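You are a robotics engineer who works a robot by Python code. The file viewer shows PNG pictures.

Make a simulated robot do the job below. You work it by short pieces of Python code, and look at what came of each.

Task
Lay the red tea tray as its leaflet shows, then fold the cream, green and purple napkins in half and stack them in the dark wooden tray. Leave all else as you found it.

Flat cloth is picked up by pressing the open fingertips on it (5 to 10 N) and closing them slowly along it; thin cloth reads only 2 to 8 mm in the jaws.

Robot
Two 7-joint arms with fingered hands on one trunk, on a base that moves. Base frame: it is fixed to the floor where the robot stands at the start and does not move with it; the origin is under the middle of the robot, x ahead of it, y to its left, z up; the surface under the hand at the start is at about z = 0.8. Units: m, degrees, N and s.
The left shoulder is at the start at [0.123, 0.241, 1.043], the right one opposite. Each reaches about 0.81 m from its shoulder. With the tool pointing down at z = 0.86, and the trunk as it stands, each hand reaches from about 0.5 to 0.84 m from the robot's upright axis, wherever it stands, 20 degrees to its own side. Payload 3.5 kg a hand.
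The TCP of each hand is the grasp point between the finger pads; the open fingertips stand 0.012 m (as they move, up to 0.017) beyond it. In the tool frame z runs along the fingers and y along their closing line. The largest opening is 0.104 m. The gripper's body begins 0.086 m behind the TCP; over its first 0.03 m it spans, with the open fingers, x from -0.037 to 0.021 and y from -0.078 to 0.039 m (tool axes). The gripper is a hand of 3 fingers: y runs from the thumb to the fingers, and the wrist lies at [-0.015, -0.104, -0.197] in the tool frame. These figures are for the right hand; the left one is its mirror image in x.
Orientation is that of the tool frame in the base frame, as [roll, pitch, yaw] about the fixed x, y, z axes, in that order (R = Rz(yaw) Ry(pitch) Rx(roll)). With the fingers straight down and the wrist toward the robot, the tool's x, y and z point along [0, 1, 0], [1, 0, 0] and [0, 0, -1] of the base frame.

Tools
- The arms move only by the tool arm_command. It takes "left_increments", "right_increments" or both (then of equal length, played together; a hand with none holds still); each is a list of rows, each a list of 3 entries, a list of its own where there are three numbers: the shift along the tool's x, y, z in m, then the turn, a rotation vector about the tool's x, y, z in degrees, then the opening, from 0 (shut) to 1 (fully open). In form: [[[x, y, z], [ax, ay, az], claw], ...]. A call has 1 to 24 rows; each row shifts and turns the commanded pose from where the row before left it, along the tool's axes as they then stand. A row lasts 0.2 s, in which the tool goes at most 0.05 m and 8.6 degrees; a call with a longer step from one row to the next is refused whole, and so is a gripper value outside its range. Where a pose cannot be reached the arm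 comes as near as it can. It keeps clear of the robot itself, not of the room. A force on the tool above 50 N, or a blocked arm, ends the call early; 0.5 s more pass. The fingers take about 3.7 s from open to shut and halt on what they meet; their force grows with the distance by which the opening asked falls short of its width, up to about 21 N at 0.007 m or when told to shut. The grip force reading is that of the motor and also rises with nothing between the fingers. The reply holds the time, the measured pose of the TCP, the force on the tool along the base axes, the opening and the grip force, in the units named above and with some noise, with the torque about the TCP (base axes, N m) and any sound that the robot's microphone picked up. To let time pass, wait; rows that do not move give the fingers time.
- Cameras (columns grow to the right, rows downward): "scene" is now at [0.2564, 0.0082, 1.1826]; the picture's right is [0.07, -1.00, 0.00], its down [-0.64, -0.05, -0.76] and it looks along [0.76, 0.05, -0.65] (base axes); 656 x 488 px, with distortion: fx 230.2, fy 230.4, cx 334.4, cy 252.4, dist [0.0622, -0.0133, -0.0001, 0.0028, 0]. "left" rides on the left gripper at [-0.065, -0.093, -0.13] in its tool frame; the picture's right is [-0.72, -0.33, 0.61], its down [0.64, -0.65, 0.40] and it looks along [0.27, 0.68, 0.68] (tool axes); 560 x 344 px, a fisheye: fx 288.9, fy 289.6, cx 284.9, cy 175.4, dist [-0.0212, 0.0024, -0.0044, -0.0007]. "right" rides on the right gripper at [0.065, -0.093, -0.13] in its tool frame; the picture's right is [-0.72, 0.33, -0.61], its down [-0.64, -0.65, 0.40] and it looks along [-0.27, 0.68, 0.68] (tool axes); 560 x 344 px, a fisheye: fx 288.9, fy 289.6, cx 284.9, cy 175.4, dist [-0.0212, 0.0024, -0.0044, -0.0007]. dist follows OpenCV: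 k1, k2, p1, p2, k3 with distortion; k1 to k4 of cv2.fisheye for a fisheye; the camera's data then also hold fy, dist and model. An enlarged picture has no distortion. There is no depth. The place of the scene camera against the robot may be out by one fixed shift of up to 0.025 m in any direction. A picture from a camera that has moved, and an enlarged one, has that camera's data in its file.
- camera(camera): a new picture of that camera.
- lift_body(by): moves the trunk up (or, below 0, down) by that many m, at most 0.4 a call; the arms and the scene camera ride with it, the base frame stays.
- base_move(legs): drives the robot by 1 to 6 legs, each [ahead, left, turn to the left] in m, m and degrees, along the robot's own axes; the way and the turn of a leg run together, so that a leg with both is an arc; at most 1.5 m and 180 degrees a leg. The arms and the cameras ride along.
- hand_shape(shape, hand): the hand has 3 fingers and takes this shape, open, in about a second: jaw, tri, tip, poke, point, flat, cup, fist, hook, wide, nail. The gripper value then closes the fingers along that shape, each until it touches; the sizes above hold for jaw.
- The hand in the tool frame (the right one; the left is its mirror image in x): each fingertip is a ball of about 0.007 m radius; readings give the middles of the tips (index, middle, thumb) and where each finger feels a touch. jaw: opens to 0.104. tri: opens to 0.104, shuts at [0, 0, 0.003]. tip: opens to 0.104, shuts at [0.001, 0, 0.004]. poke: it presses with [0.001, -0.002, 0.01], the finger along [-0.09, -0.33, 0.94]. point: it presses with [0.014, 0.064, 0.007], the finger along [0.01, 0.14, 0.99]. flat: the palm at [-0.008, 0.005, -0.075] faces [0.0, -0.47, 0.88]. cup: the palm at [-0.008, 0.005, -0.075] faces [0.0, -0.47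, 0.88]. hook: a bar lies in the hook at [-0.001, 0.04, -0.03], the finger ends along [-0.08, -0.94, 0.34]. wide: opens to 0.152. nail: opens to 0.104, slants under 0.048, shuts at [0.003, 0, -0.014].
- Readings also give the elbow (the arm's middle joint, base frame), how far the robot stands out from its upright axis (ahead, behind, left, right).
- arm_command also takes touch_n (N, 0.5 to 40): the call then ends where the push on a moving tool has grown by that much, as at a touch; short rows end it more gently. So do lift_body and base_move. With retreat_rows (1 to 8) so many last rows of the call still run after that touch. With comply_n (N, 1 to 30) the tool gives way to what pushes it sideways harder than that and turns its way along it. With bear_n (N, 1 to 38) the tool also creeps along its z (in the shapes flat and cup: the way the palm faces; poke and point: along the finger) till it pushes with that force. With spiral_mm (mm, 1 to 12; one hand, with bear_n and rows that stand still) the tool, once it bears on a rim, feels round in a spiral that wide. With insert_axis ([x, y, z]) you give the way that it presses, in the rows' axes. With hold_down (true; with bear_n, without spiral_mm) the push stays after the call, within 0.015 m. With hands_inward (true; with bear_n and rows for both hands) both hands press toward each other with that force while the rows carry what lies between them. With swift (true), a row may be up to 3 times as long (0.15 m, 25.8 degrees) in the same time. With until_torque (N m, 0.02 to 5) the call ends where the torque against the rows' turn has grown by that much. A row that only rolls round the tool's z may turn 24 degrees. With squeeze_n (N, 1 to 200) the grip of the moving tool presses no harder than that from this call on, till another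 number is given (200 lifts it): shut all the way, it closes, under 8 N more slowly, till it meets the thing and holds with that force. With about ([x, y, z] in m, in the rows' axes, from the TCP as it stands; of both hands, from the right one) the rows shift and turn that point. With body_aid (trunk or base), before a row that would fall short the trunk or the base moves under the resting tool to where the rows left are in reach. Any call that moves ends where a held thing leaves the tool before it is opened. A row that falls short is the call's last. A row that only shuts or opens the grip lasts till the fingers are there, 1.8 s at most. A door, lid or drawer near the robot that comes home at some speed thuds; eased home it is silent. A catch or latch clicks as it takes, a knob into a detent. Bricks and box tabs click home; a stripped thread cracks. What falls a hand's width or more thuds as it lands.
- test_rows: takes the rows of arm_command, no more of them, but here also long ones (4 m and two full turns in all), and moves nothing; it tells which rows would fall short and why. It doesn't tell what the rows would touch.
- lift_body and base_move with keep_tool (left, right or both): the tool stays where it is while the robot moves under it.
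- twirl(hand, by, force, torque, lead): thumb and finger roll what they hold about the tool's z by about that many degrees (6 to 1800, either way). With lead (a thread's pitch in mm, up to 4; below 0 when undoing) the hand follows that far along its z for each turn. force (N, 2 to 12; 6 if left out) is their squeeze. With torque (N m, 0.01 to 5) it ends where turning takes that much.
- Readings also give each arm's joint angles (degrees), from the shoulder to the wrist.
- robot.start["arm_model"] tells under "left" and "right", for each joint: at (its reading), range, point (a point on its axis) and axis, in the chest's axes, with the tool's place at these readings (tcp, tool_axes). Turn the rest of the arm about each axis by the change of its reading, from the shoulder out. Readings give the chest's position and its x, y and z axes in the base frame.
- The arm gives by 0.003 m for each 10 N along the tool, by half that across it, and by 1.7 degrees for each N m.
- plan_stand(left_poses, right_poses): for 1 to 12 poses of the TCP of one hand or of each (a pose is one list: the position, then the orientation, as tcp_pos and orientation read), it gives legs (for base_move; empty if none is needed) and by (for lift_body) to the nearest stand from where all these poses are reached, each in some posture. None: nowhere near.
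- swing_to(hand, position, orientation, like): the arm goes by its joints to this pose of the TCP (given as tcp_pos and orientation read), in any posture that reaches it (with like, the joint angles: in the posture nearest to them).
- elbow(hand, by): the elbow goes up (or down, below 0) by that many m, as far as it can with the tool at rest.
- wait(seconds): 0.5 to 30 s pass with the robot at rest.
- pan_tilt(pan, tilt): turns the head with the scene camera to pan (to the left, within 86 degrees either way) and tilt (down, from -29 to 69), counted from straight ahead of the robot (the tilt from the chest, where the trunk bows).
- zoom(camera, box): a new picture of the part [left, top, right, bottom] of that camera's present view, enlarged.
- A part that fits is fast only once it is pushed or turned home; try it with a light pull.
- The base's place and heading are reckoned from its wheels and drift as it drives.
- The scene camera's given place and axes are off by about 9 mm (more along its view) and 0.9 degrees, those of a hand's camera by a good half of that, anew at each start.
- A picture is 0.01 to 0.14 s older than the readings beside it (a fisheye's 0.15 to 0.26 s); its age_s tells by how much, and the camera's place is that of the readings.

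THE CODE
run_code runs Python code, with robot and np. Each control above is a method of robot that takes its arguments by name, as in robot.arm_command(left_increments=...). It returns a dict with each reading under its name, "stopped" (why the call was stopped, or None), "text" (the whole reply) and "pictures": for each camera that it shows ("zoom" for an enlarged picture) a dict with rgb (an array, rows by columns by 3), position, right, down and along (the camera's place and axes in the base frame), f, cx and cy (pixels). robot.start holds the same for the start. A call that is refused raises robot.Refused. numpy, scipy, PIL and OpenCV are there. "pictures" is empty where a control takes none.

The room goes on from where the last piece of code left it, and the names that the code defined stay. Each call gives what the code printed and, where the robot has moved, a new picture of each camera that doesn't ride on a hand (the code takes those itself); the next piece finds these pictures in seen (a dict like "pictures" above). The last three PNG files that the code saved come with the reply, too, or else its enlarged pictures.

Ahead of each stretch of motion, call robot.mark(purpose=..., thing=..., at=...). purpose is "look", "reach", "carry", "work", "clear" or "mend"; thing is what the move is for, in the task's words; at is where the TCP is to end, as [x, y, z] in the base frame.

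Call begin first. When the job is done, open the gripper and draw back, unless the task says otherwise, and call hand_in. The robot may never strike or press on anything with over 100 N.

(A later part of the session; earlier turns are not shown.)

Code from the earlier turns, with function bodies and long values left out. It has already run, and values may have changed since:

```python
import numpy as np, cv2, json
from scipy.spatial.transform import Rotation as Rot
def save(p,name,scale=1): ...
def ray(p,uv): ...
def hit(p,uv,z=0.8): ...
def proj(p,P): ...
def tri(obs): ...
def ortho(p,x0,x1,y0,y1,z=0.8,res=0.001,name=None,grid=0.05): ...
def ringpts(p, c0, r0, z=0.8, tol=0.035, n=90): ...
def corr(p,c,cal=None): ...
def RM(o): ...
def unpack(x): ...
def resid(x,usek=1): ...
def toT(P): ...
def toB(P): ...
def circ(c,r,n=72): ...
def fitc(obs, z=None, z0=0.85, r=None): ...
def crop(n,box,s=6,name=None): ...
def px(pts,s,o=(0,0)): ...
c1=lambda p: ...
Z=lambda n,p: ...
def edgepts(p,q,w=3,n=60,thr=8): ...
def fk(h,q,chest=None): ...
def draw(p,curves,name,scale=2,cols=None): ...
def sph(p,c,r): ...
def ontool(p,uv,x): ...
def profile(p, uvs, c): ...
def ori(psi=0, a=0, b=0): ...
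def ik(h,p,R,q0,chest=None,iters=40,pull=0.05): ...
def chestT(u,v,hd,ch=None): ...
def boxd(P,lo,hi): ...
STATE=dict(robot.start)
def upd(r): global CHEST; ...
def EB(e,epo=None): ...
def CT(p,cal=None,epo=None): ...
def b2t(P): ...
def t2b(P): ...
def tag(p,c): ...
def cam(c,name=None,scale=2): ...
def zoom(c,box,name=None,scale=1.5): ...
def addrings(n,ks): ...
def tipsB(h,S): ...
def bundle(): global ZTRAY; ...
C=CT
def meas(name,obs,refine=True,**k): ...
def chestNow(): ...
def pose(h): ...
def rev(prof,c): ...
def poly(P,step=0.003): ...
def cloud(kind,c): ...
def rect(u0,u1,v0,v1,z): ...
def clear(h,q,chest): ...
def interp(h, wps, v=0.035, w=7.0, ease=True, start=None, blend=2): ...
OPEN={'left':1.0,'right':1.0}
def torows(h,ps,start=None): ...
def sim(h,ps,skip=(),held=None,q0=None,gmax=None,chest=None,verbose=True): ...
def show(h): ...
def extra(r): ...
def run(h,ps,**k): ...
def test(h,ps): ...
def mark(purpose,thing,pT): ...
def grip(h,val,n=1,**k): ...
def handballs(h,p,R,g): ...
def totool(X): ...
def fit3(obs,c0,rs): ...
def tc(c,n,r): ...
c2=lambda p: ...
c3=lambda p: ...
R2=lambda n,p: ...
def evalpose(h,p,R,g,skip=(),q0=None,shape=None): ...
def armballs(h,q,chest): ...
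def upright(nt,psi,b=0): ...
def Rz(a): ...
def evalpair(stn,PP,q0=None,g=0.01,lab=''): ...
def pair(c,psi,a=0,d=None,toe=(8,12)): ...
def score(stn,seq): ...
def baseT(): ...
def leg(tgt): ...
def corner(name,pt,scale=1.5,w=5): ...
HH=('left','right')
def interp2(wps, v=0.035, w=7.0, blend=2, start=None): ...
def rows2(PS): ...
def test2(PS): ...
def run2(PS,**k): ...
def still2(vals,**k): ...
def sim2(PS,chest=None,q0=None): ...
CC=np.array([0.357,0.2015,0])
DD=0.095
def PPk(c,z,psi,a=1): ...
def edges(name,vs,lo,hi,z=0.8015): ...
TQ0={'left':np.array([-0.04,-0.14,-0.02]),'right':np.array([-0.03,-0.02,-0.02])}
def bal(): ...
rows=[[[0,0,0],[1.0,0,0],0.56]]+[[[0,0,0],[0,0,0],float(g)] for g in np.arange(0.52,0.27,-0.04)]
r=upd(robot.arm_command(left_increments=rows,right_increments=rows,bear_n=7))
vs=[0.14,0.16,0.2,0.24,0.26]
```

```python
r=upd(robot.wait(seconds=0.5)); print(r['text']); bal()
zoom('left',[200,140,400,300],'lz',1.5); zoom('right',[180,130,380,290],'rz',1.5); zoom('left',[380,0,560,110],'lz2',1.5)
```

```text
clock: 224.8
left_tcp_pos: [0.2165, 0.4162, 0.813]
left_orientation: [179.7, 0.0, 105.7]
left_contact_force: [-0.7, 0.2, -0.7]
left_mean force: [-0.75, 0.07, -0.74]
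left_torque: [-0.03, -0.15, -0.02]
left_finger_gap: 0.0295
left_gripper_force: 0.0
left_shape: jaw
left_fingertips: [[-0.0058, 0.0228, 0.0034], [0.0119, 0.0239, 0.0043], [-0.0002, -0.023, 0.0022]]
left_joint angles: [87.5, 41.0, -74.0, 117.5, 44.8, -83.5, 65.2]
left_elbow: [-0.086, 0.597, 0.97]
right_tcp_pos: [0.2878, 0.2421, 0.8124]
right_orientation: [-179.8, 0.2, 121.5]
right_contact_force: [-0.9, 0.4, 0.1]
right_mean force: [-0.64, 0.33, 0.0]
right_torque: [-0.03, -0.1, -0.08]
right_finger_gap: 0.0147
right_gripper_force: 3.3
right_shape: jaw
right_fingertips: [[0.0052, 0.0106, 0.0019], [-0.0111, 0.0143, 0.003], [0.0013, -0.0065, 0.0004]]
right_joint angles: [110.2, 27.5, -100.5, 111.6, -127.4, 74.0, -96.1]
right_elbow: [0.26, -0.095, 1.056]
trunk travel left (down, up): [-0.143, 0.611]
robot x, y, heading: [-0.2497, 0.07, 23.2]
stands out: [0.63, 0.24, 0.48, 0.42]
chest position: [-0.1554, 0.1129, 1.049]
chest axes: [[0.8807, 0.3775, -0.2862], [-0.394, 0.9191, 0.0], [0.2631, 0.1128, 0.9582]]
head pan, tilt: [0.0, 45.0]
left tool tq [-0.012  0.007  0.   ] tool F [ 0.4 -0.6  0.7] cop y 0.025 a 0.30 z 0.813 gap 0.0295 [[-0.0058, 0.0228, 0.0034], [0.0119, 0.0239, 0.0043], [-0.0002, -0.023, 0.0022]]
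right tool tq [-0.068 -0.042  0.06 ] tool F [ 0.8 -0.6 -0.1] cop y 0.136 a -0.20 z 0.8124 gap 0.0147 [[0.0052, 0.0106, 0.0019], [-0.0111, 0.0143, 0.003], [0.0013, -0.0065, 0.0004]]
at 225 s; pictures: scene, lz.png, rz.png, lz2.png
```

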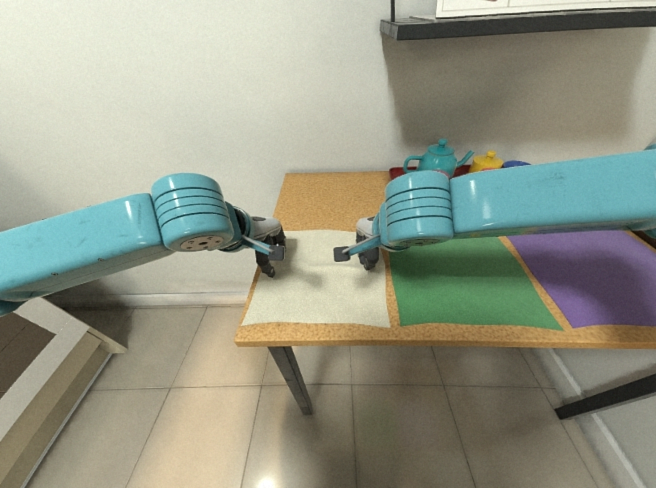

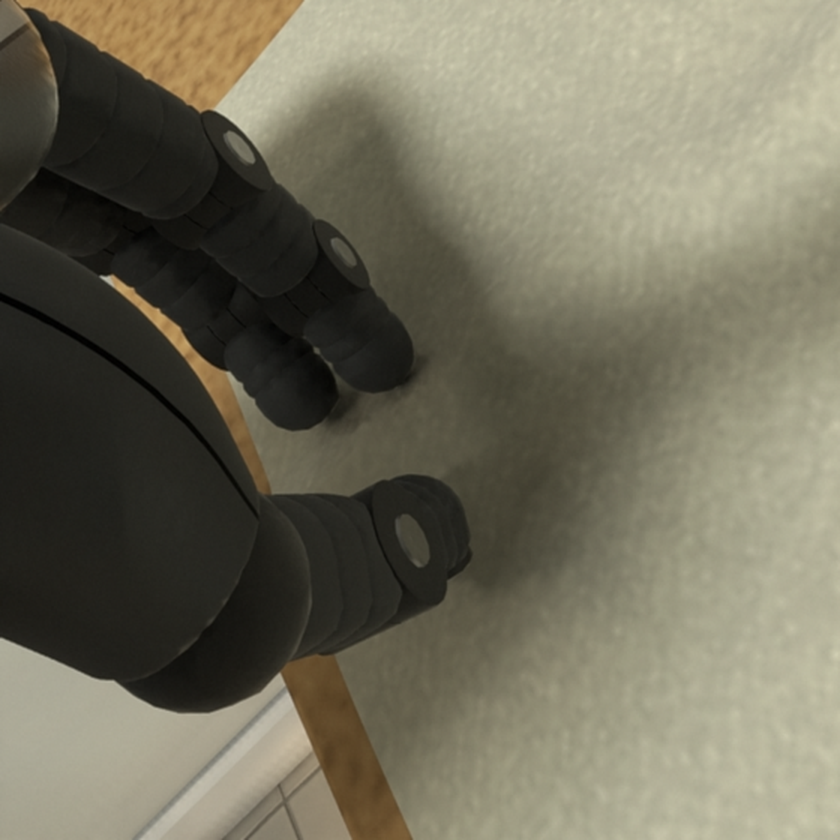

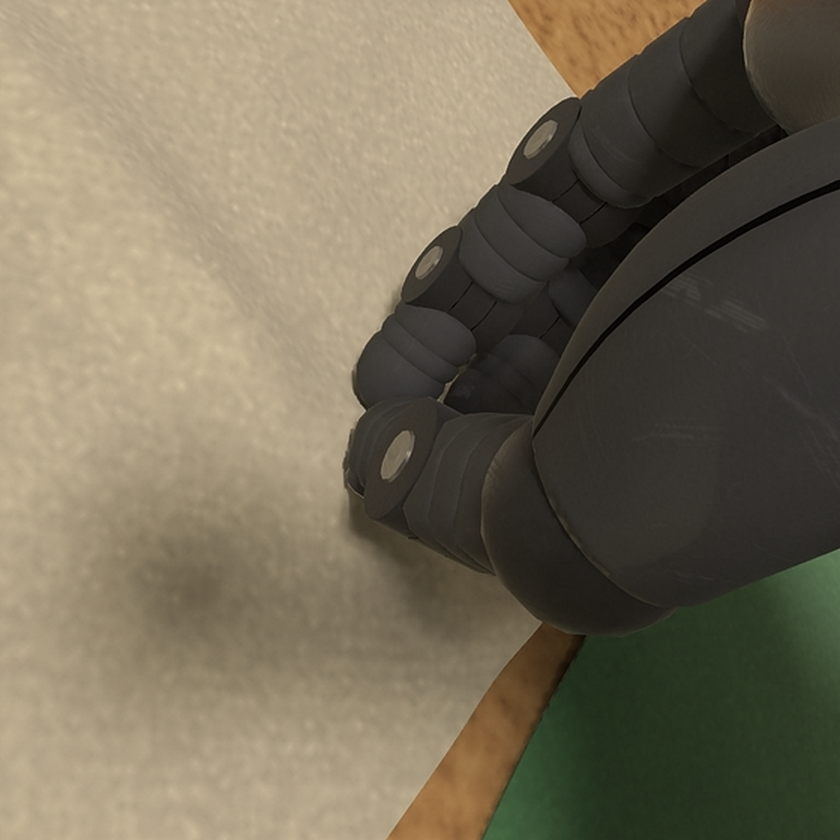

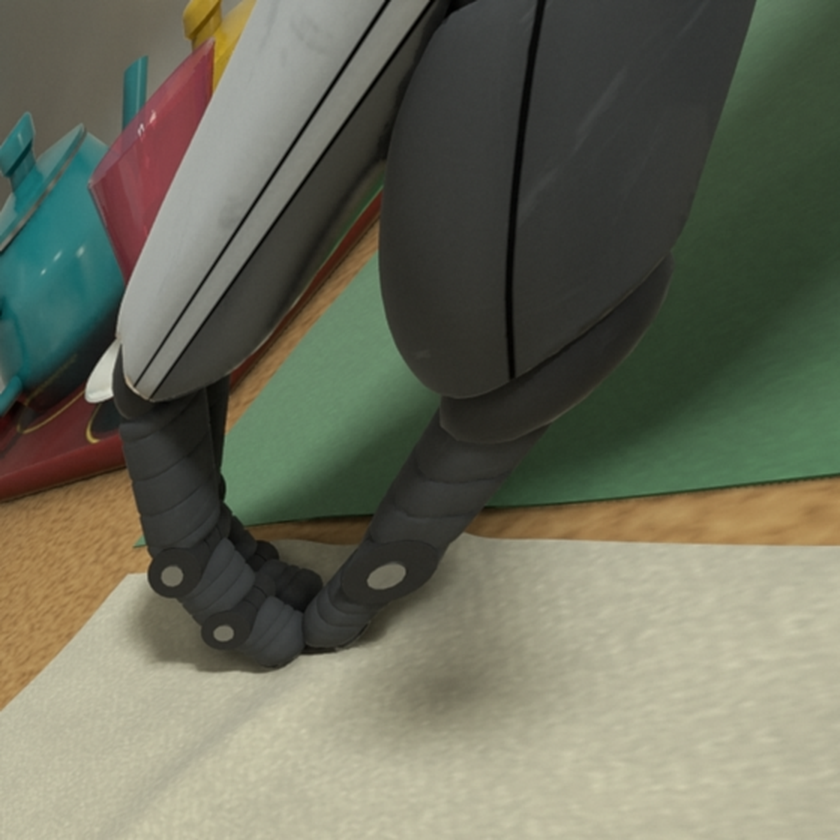

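```python
mark('mend','cream napkin',(0.3545,CC[1]-DD,0.811))
def PPc(z,a=0.3): return PPk((0.3562,0.2015),z,-1.05,a)
P0={h:pose(h) for h in HH}
up={h:(P0[h][0]+[0,0,0.007],P0[h][1]) for h in HH}
PS={h:[(up[h][0],up[h][1],0.3)]+[(PPc(0.820)[h][0],PPc(0.82)[h][1],g) for g in (0.45,0.62,0.62)]+[(PPc(0.815)[h][0],PPc(0.82)[h][1],0.62)] for h in HH}
run2(PS)
r=still2([0.62]*4,bear_n=5.5); bal(); print(r['clock'])
zoom('scene',[225,190,425,339],'zc4',1.5)
print(np.array(edges('zc4',vs,0.45,0.505)),np.array(edges('zc4',vs,0.222,0.275)))
```

```text
> left joints allow a turn about the tool's z of: [210.0, -120.0] | right joints allow a turn about the tool's z of: [310.0, -50.0]
left T [0.3575 0.2976 0.8145] z [ 0.005 -0.001 -1.   ] y [ 0.99  -0.143  0.005] F [-0.4, 0.4, -0.3] gap 0.0649 gf 0.1 q [87.2, 42.0, -73.6, 119.2, 45.0, -83.8, 65.1] elb [0.154 0.585 0.97 ] clr [0.331 0.379 0.976 0.083] stop None
right T [0.355  0.1067 0.8141] z [ 0.004 -0.005 -1.   ] y [0.99  0.14  0.003] F [-0.6, 0.3, 0.6] gap 0.0649 gf 0.1 q [110.3, 27.8, -100.4, 113.0, -128.0, 74.8, -95.1] elb [ 0.199 -0.193  1.056] clr [0.255 0.381 0.509 0.082] stop None
  > left_mean force: [-0.07, 0.41, 4.37] | right_mean force: [-0.34, -0.15, 3.97] | left joints allow a turn about the tool's z of: [210.0, -120.0] | right joints allow a turn about the tool's z of: [310.0, -50.0]
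left T [0.3576 0.2974 0.8121] z [ 0.007 -0.001 -1.   ] y [ 0.99  -0.143  0.007] F [-0.4, 0.5, 6.2] gap 0.0649 gf 0.1 q [86.8, 42.0, -73.7, 119.0, 44.5, -83.5, 65.1] elb [0.153 0.585 0.969] clr [0.333 0.379 0.976 0.08 ] stop None
  tips [[-0.0063, 0.0389, 0.0045], [0.0115, 0.0385, 0.0042], [0.0001, -0.0404, 0.0022]] touch None meanF [-0.07, 0.41, 4.37] tq [-0.04, 0.16, -0.01]
right T [0.3552 0.107  0.8127] z [ 0.008 -0.004 -1.   ] y [0.99  0.14  0.007] F [-0.4, 0.4, 5.5] gap 0.0651 gf 0.1 q [110.1, 27.7, -100.6, 112.9, -128.5, 74.7, -94.9] elb [ 0.2   -0.193  1.055] clr [0.256 0.381 0.51  0.081] stop None
  tips [[0.0061, 0.0385, 0.0042], [-0.0112, 0.0388, 0.0045], [0.0006, -0.0409, 0.0031]] touch None meanF [-0.34, -0.15, 3.97] tq [-0.04, -0.02, 0.0]
left tool tq [ 0.29   0.079 -0.009] tool F [ 0.6 -0.2 -6.2] cop y -0.047 a 0.40 z 0.8121 gap 0.0649 [[-0.0063, 0.0389, 0.0045], [0.0115, 0.0385, 0.0042], [0.0001, -0.0404, 0.0022]]
right tool tq [ 0.005 -0.008 -0.02 ] tool F [ 0.5 -0.1 -5.5] cop y -0.001 a 0.40 z 0.8127 gap 0.0651 [[0.0061, 0.0385, 0.0042], [-0.0112, 0.0388, 0.0045], [0.0006, -0.0409, 0.0031]]
228.9
[0.4748 0.4784 0.4836 0.482  0.4808] [0.2368 0.2376 0.2376 0.24   0.2416]
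at 229 s; pictures: scene, zc4.png
```

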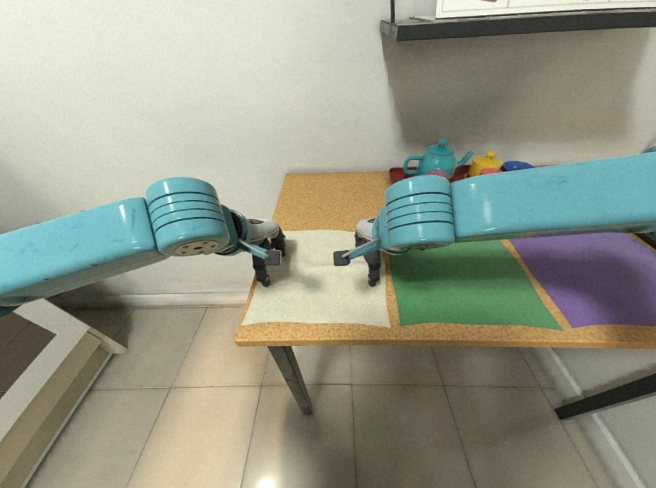

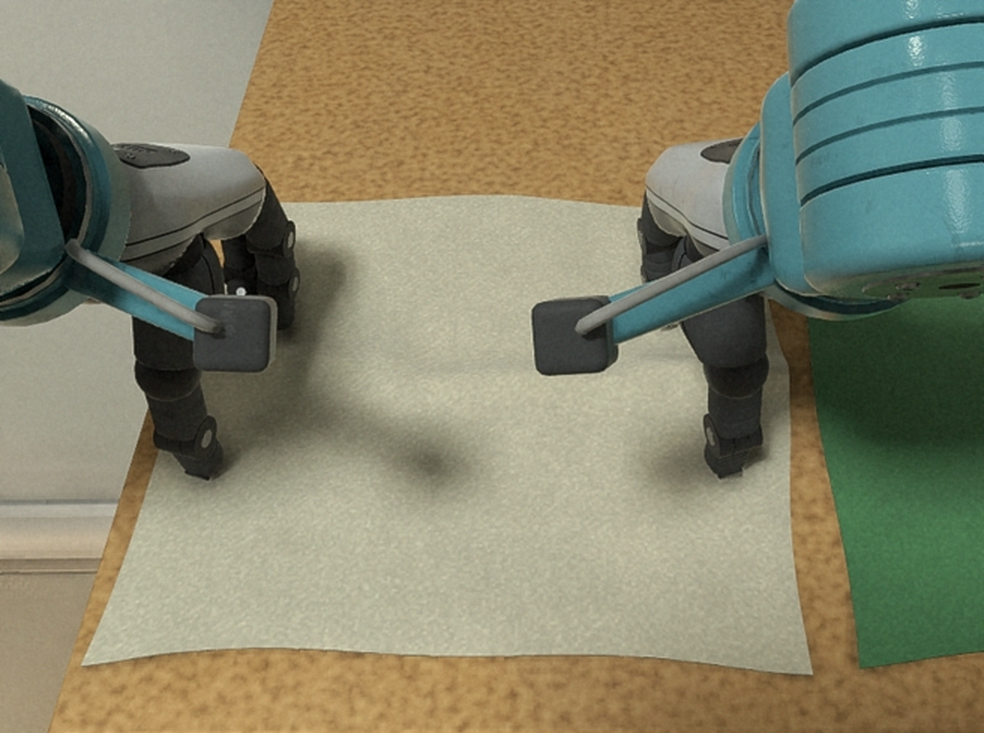

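```python
mark('work','cream napkin',(0.3545,CC[1]-DD,0.811))
z0=[0,0,0]
L=[[z0,[1.5,0,0],0.62],[z0,z0,0.62]]+[[z0,z0,0]]*3; R_=[[z0,z0,0.62]]*2+[[z0,z0,0]]*3
t0=STATE['clock']
r=upd(robot.arm_command(left_increments=L,right_increments=R_,bear_n=6)); extra(r); bal(); print(r['clock'],t0,[r[h+'_gripper_force'] for h in HH])
for h in HH: OPEN[h]=0
zoom('scene',[225,190,425,339],'zc5',1.5); zoom('left',[380,0,560,110],'lz2',1.0); zoom('right',[0,0,180,110],'rz2',1.0)
print(np.array(edges('zc5',vs,0.44,0.505)),np.array(edges('zc5',vs,0.222,0.285)))
```

```text
> left_mean force: [1.34, 0.74, 5.24] | right_mean force: [-0.57, 0.19, 5.59] | left joints allow a turn about the tool's z of: [210.0, -120.0] | right joints allow a turn about the tool's z of: [310.0, -50.0] | stopped in row 3 (left hand): the held thing left the tool; the commanded pose is now the measured one
left tool tq [-0.075  0.083 -0.031] tool F [ 0.2  0.3 -1.3] cop y 0.057 a -0.60 z 0.8124 gap 0.011 [[-0.0063, 0.0141, 0.0045], [0.0109, 0.0264, 0.0041], [-0.0001, -0.0034, 0.0036]]
right tool tq [-0.072  0.003  0.01 ] tool F [ 0.4  0.  -2.6] cop y 0.028 a 0.60 z 0.8127 gap 0.0077 [[0.0048, 0.0106, 0.0037], [-0.0108, 0.0063, 0.0027], [0.0005, -0.0027, 0.0001]]
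233.2 228.9 [0.0, 21.1]
[0.464  0.4684 0.4744 0.4736 0.4728] [0.2624 0.2584 0.2508 0.2468 0.2452]
at 234 s; pictures: scene, zc5.png, lz2.png, rz2.png
```

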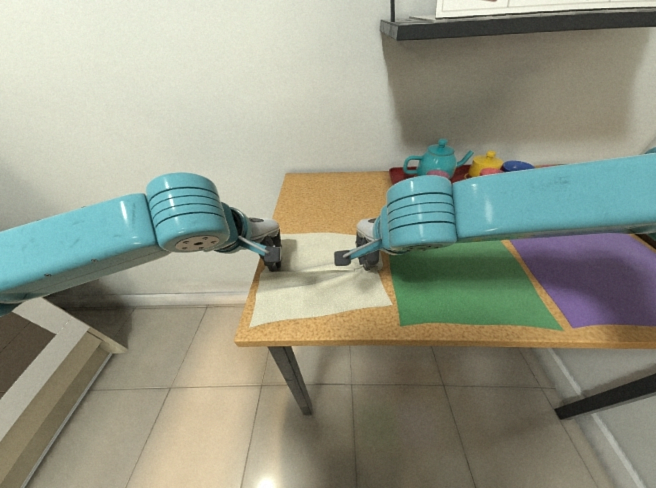

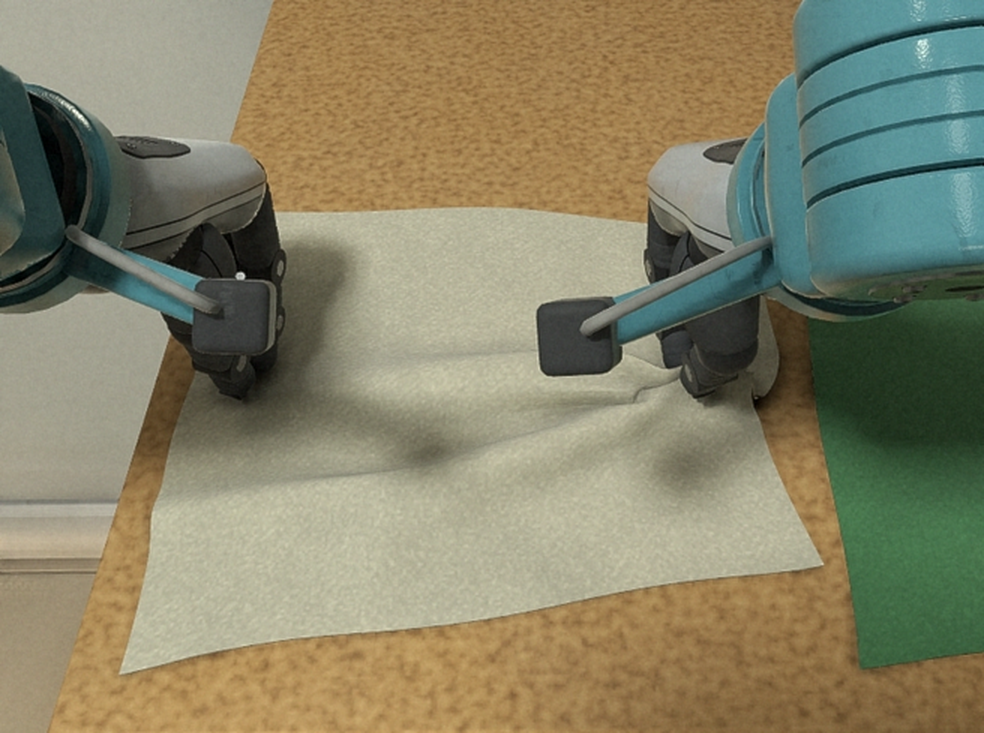

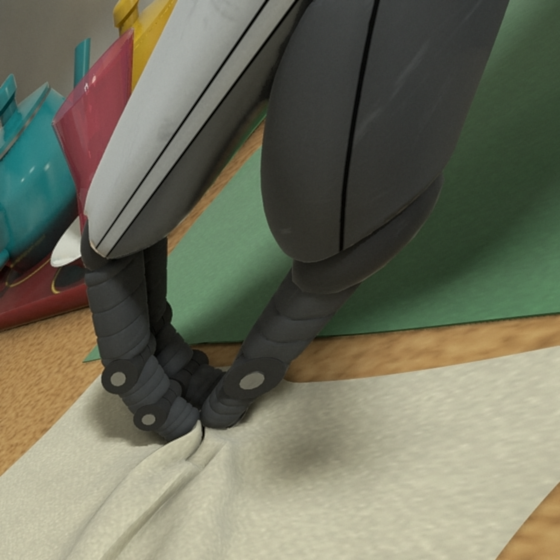

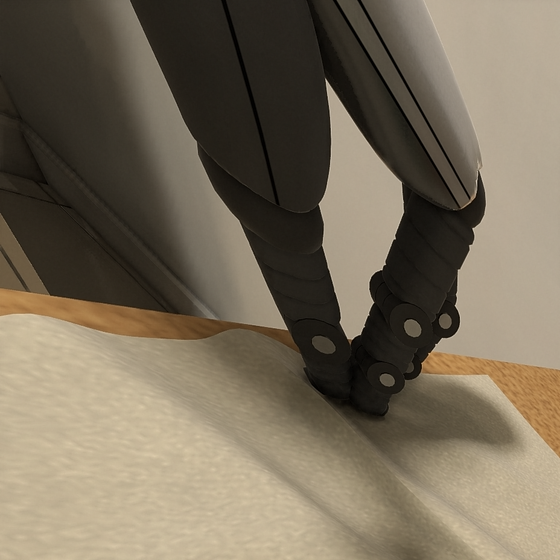

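```python
r=upd(robot.wait(seconds=0.5)); extra(r); bal(); print([r[h+'_gripper_force'] for h in HH])
for h in HH: show(h)
zoom('scene',[225,190,425,339],'zc5',1.5)
ortho(C('zc5'),0.2,0.52,0.04,0.36,z=0.8015,res=0.0004,name='oc5',grid=0.05)
zoom('right',[0,0,180,110],'rz2',1.2); zoom('left',[200,140,400,300],'lz',1.2)
```

```text
> left_mean force: [1.47, 0.82, 2.78] | right_mean force: [0.07, 0.4, 4.54]
left tool tq [-0.001  0.041  0.01 ] tool F [ 0.3  1.2 -2.6] cop y 0.000 a -0.60 z 0.8128 gap 0.0 [[-0.0064, 0.005, 0.0049], [0.0111, 0.0061, 0.0037], [0.0014, -0.004, 0.0039]]
right tool tq [-0.056 -0.023  0.02 ] tool F [ 0.1  0.3 -4.6] cop y 0.012 a 0.60 z 0.813 gap 0.0044 [[0.0068, 0.0087, 0.0025], [-0.0105, 0.0062, 0.0037], [0.0005, -0.0027, 0.0001]]
[0.1, 20.9]
left T [0.3585 0.297  0.8128] z [-0.011 -0.    -1.   ] y [ 0.989 -0.145 -0.01 ] F [1.1, 0.6, 2.6] gap 0.0 gf 0.1 q [87.1, 41.6, -73.4, 118.1, 45.9, -83.7, 64.4] elb [0.155 0.583 0.97 ] clr [0.331 0.376 0.976 0.08 ] stop None
right T [0.3558 0.1066 0.813 ] z [ 0.01   0.001 -1.   ] y [0.99  0.138 0.01 ] F [0.2, 0.2, 4.6] gap 0.0044 gf 20.9 q [110.0, 28.0, -100.5, 113.2, -128.8, 74.5, -94.8] elb [ 0.199 -0.194  1.055] clr [0.256 0.381 0.508 0.081] stop None
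at 235 s; pictures: scene, oc5.png, rz2.png, lz.png
```

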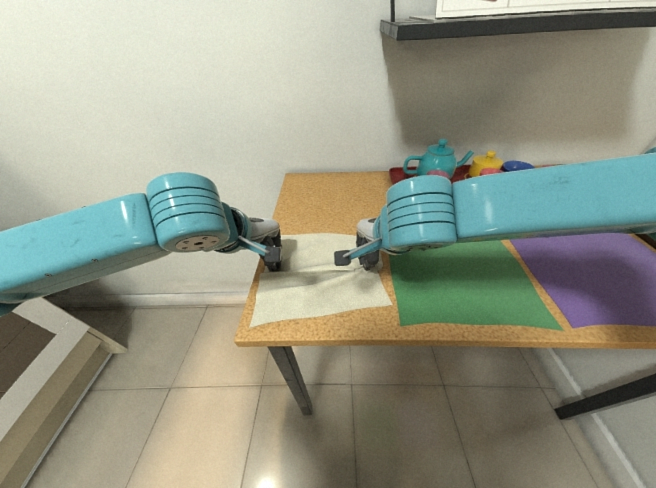

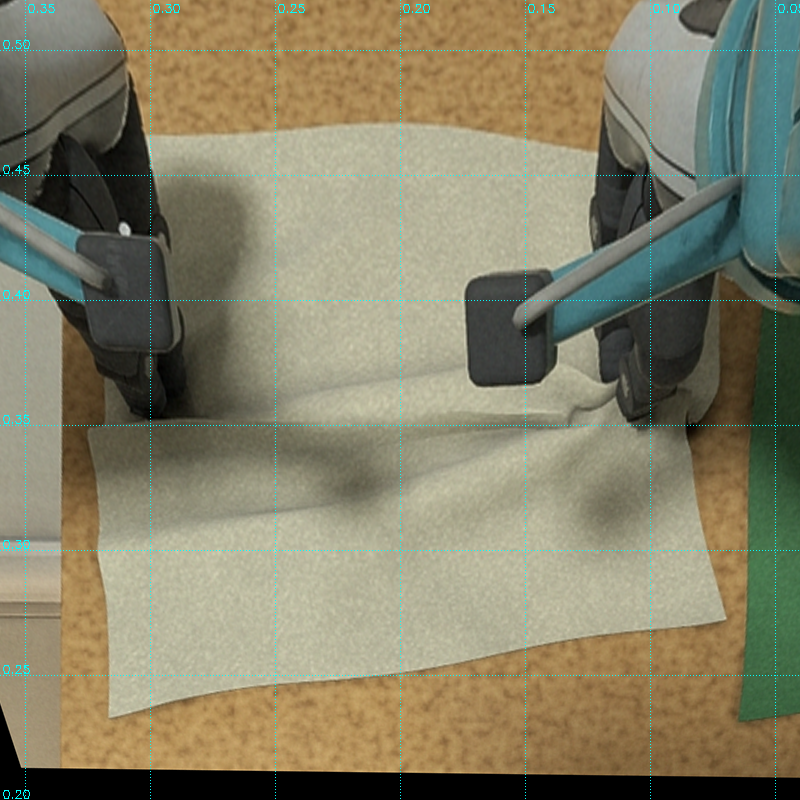

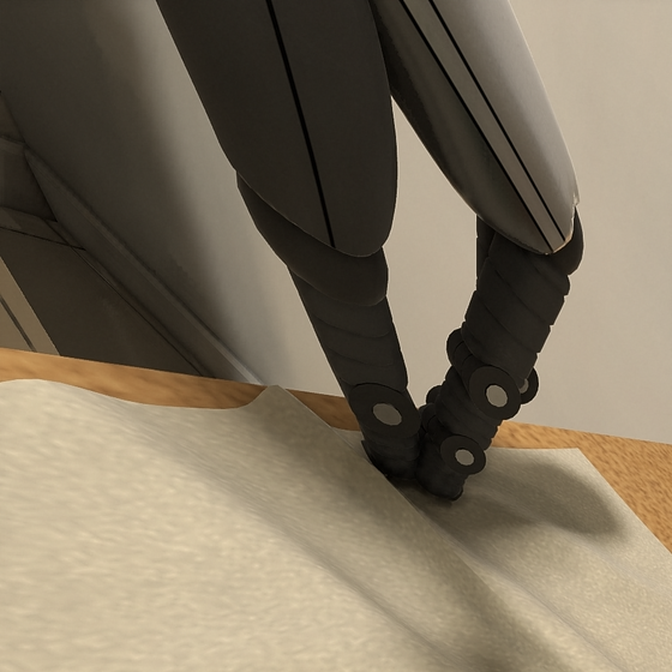

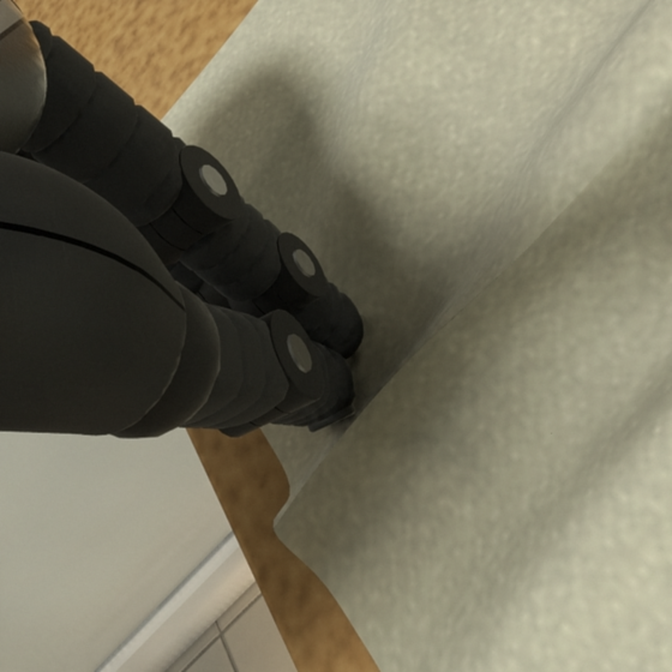

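```python
h='left'; p,R=pose(h); Rl=Rz(-1.05)@Rot.from_euler('y',0.3,degrees=True).as_matrix()@ori(-7); tg=np.array([0.348,0.295,0.815])
mark('mend','cream napkin',tg)
ps=[(p+[0,0,0.009],R,0),(p+[-0.003,0,0.016],Rl,0.0),(tg+[0,0,0.015],Rl,0.5),(tg+[0,0,0.015],Rl,0.5),(tg+[0,0,0.007],Rl,0.5),(tg,Rl,0.5)]
run(h,ps)
r=grip(h,0.5,4,bear_n=5.5); bal()
zoom('right',[0,0,180,110],'rz2',1.2); zoom('left',[200,140,400,300],'lz',1.2)
```

```text
> left joints allow a turn about the tool's z of: [210.0, -140.0]
left T [0.3476 0.2949 0.8137] z [-0.007 -0.001 -1.   ] y [ 0.99  -0.14  -0.007] F [-0.4, 0.0, -1.1] gap 0.0495 gf 0.0 q [86.5, 41.8, -73.1, 120.8, 45.1, -85.5, 66.3] elb [0.154 0.585 0.968] clr [0.335 0.388 0.973 0.081] stop None
  > left_mean force: [-0.85, 0.41, 4.15] | right_mean force: [0.44, 0.33, 4.28] | left joints allow a turn about the tool's z of: [210.0, -110.0]
left T [0.3481 0.2948 0.8122] z [ 0.001 -0.004 -1.   ] y [ 0.99  -0.14   0.002] F [-0.6, -1.0, 4.6] gap 0.0517 gf 0.1 q [86.1, 42.0, -73.1, 120.9, 44.3, -85.0, 66.4] elb [0.153 0.585 0.966] clr [0.336 0.388 0.974 0.08 ] stop None
  tips [[-0.0064, 0.0328, 0.0041], [0.0111, 0.0323, 0.0038], [-0.0005, -0.0339, 0.0027]]
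left tool tq [-0.127  0.048 -0.009] tool F [-0.8 -0.8 -4.6] cop y 0.028 a 0.10 z 0.8122 gap 0.0517 [[-0.0064, 0.0328, 0.0041], [0.0111, 0.0323, 0.0038], [-0.0005, -0.0339, 0.0027]]
right tool tq [-0.062 -0.014  0.02 ] tool F [ 0.1  0.3 -5.1] cop y 0.012 a 0.60 z 0.813 gap 0.0044 [[0.0068, 0.0087, 0.0025], [-0.0105, 0.0062, 0.0037], [0.0005, -0.0027, 0.0001]]
at 237 s; pictures: scene, rz2.png, lz.png
```

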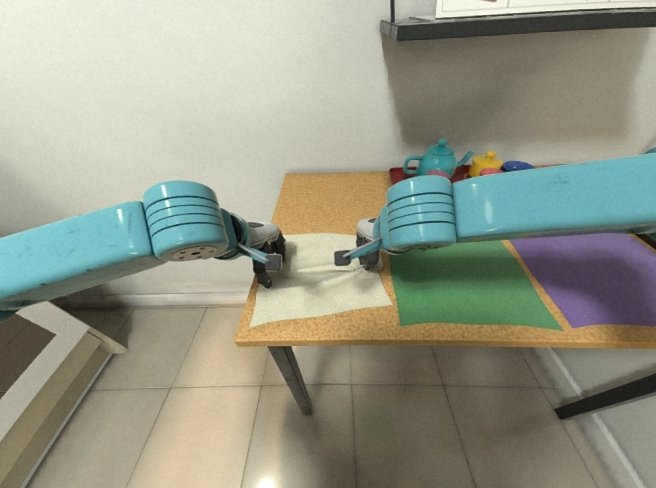

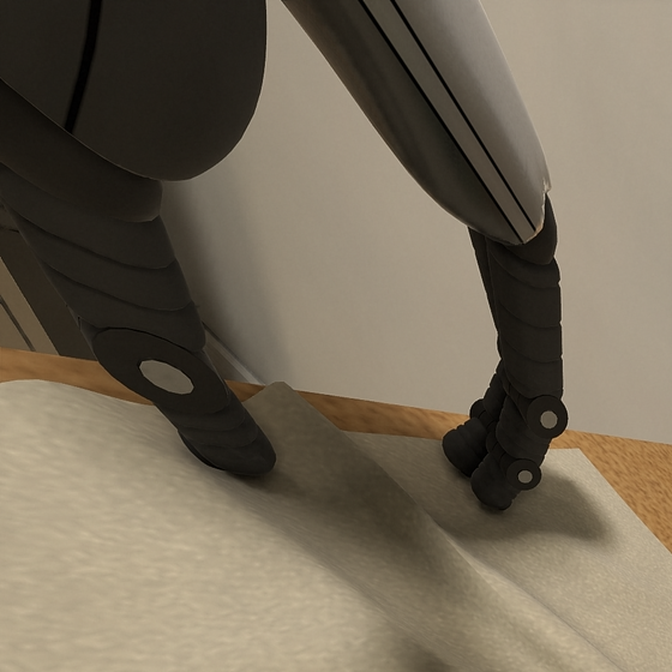

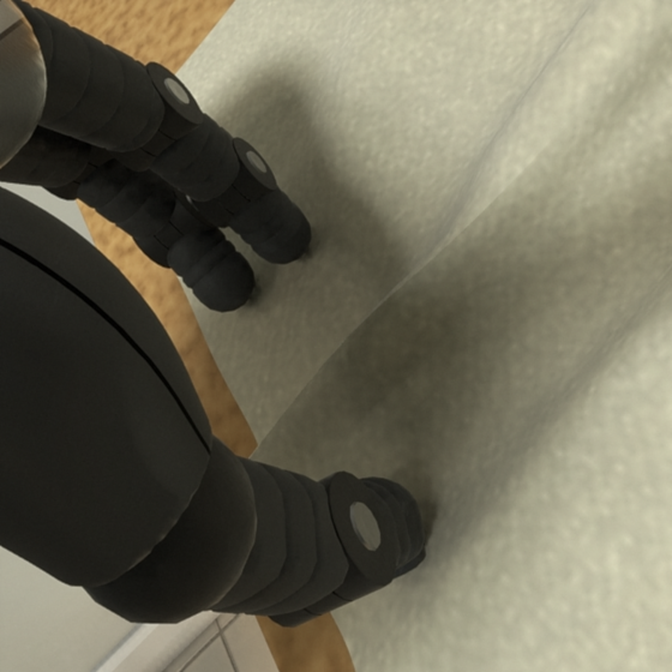

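```python
mark('work','cream napkin',(0.348,0.295,0.812))
L=[[z0,[-1.1,0,0],0.5],[z0,z0,0.5]]+[[z0,z0,0]]*3
r=upd(robot.arm_command(left_increments=L,bear_n=5.5)); extra(r); bal(); print([r[h+'_gripper_force'] for h in HH]); OPEN['left']=0
zoom('scene',[225,190,425,339],'zc6',1.5)
ortho(C('zc6'),0.2,0.52,0.04,0.36,z=0.8015,res=0.0004,name='oc6',grid=0.05)
zoom('right',[0,0,180,110],'rz2',1.2); zoom('left',[200,140,400,300],'lz',1.2)
```

```text
> left_mean force: [-0.85, 0.16, 5.53] | left_touch: [-, -, [-0.0038, -0.0199, 0.011]] | right_mean force: [0.49, 0.34, 4.27] | left joints allow a turn about the tool's z of: [220.0, -110.0]
left tool tq [ 0.107 -0.012  0.03 ] tool F [ 0.4 -2.6 -6.5] cop y -0.016 a 0.50 z 0.8118 gap 0.0 [[-0.0062, -0.0038, 0.0014], [0.0111, -0.002, 0.0007], [-0.0006, -0.0168, 0.0024]]
right tool tq [-0.079 -0.025  0.02 ] tool F [ 0.1  0.7 -4.1] cop y 0.019 a 0.70 z 0.8131 gap 0.0044 [[0.0068, 0.0087, 0.0025], [-0.0105, 0.0062, 0.0037], [0.0005, -0.0027, 0.0001]]
[21.2, 21.5]
at 241 s; pictures: scene, oc6.png, rz2.png, lz.png
```

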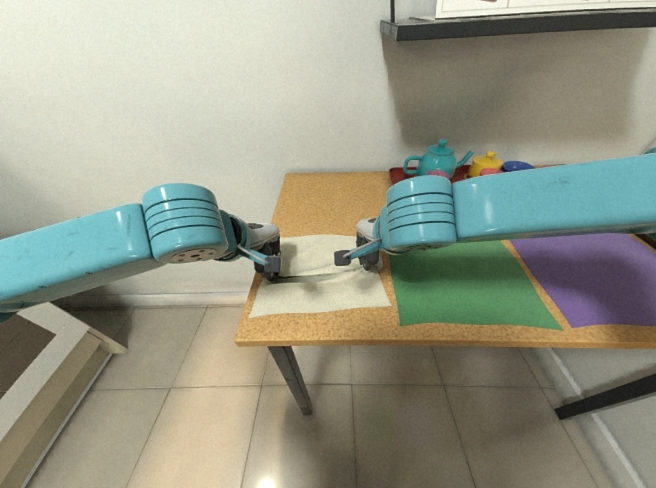

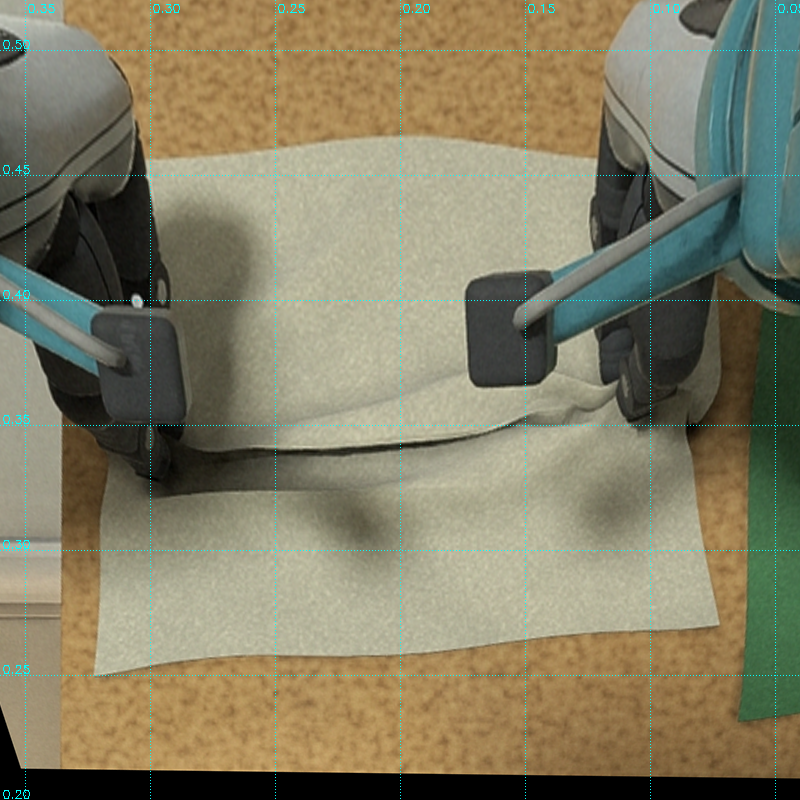

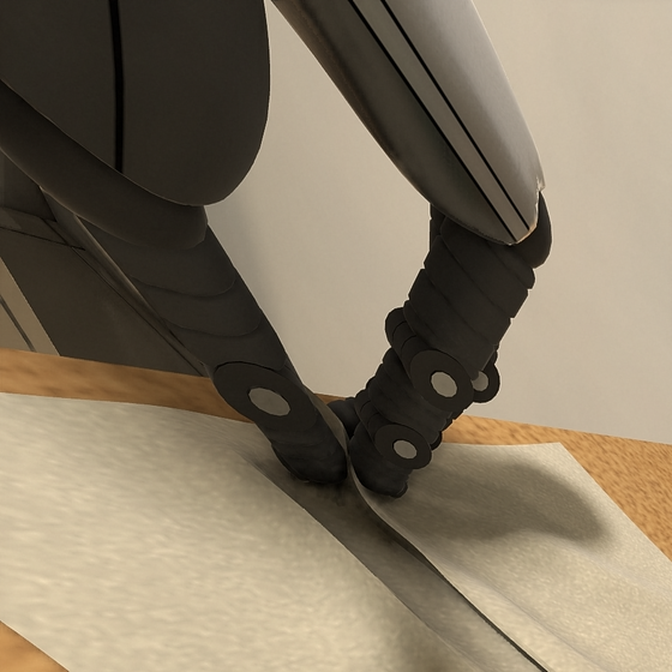

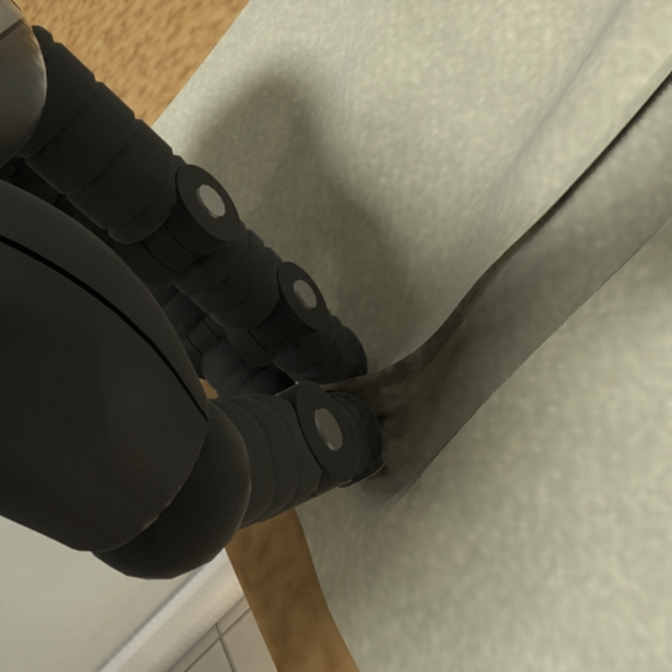

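```python
h='left'; p,R=pose(h); Rl=Rz(-1.05)@Rot.from_euler('y',-0.2,degrees=True).as_matrix()@ori(-7); tg=np.array([0.3565,0.294,0.8145])
mark('mend','cream napkin',tg)
ps=[(p+[0,0,0.004],R,0.0),(p+[0.003,0,0.005],Rl,0.2),(tg+[0,0,0.003],Rl,0.35),(tg+[0,0,0.003],Rl,0.35),(tg+[0,0,0.003],Rl,0.35),(tg,Rl,0.35)]
run(h,ps)
r=grip(h,0.35,4,bear_n=5.5); bal()
zoom('scene',[225,190,425,339],'zc6',1.5)
ortho(C('zc6'),0.2,0.52,0.04,0.36,z=0.8015,res=0.0004,name='oc6',grid=0.05)
zoom('right',[0,0,180,110],'rz2',1.2); zoom('left',[200,140,400,300],'lz',1.2)
```

```text
> left joints allow a turn about the tool's z of: [210.0, -120.0]
left T [0.357  0.2945 0.8128] z [ 0.009  0.004 -1.   ] y [ 0.99  -0.14   0.009] F [-0.8, -0.4, 2.5] gap 0.0363 gf 0.0 q [86.2, 41.1, -73.0, 119.1, 43.8, -84.8, 65.3] elb [0.155 0.581 0.966] clr [0.331 0.38  0.972 0.081] stop None
  > left_mean force: [-1.56, -0.34, 4.03] | right_mean force: [0.59, 0.21, 4.47] | left joints allow a turn about the tool's z of: [210.0, -120.0]
left T [0.3555 0.2942 0.8119] z [ 0.006  0.004 -1.   ] y [ 0.99  -0.14   0.005] F [-4.8, -1.1, 4.9] gap 0.0354 gf 3.1 q [86.1, 41.1, -73.0, 119.1, 43.9, -84.8, 65.3] elb [0.155 0.581 0.965] clr [0.332 0.381 0.972 0.08 ] stop None
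  tips [[-0.0056, 0.0208, 0.0034], [0.0113, 0.0209, 0.0021], [-0.0002, -0.0244, 0.0017]]
left tool tq [ 0.097 -0.015  0.01 ] tool F [ 0.2 -4.9 -4.9] cop y -0.020 a 0.30 z 0.8119 gap 0.0354 [[-0.0056, 0.0208, 0.0034], [0.0113, 0.0209, 0.0021], [-0.0002, -0.0244, 0.0017]]
right tool tq [-0.051 -0.032  0.02 ] tool F [-0.   1.1 -4.3] cop y 0.012 a 0.70 z 0.8131 gap 0.0044 [[0.0068, 0.0087, 0.0025], [-0.0105, 0.0062, 0.0037], [0.0005, -0.0027, 0.0001]]
at 244 s; pictures: scene, oc6.png, rz2.png, lz.png
```

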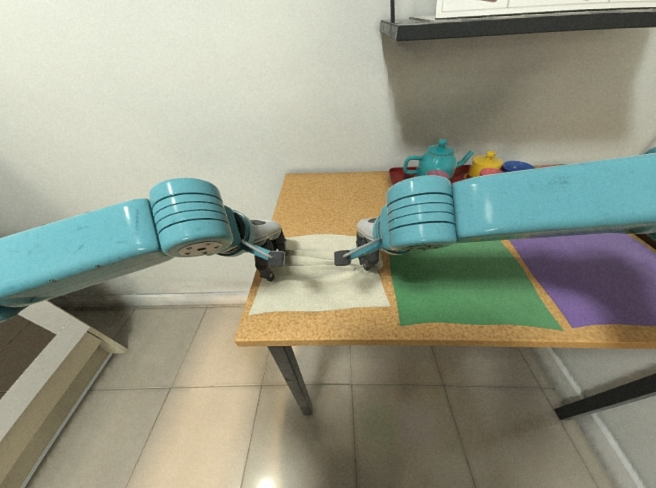

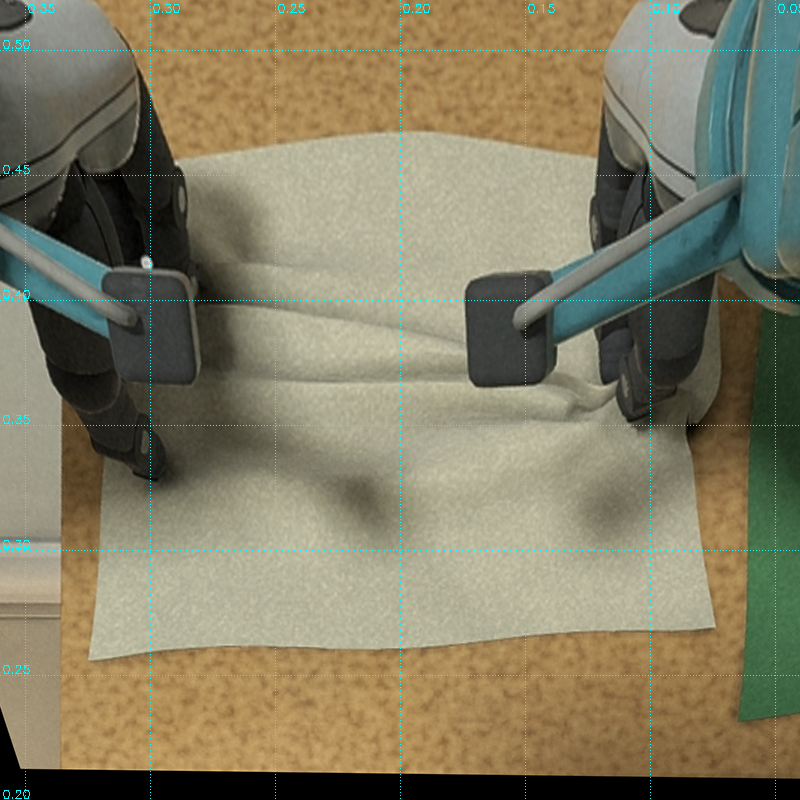

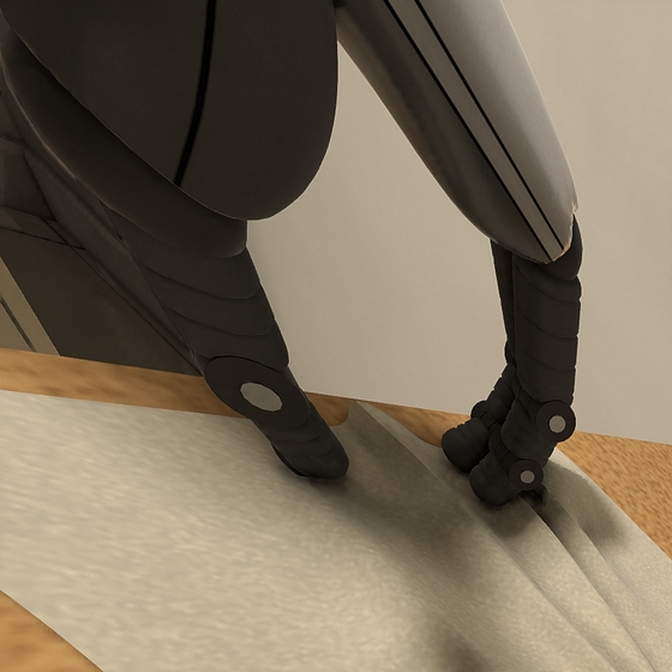

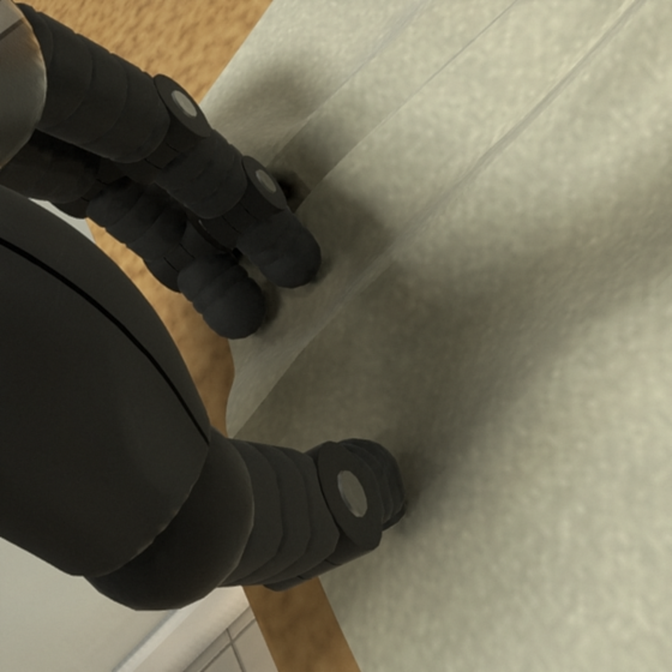

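```python
h='left'; p,R=pose(h); tg=np.array([0.378,0.294,0.842])
mark('mend','cream napkin',tg)
ps=[(p+[0,0,0.009],R,0.35),(p+[0.001,0,0.021],R,0.35),(p+[0.010,0,0.029],R,0.5),(tg,R,0.62),(tg,R,0.62),(tg,R,0.62)]
run(h,ps)
zoom('scene',[225,190,425,339],'zc7',1.5)
ortho(C('zc7'),0.2,0.52,0.04,0.36,z=0.8015,res=0.0004,name='oc7',grid=0.05)
zoom('right',[0,0,200,150],'rz3',1.5); zoom('left',[180,100,420,344],'lz3',1.2)
```

```text
> left_mean force: [-0.31, 0.51, -1.1] | right_mean force: [0.06, -0.15, 4.8] | left joints allow a turn about the tool's z of: [200.0, -130.0]
left T [0.3797 0.2941 0.8394] z [ 0.008  0.004 -1.   ] y [ 0.99  -0.14   0.007] F [-0.7, 0.5, -0.9] gap 0.0614 gf 0.0 q [89.4, 39.1, -70.5, 114.0, 47.7, -85.4, 61.2] elb [0.165 0.572 0.978] clr [0.303 0.357 0.972 0.108] stop None
at 246 s; pictures: scene, oc7.png, rz3.png, lz3.png
```

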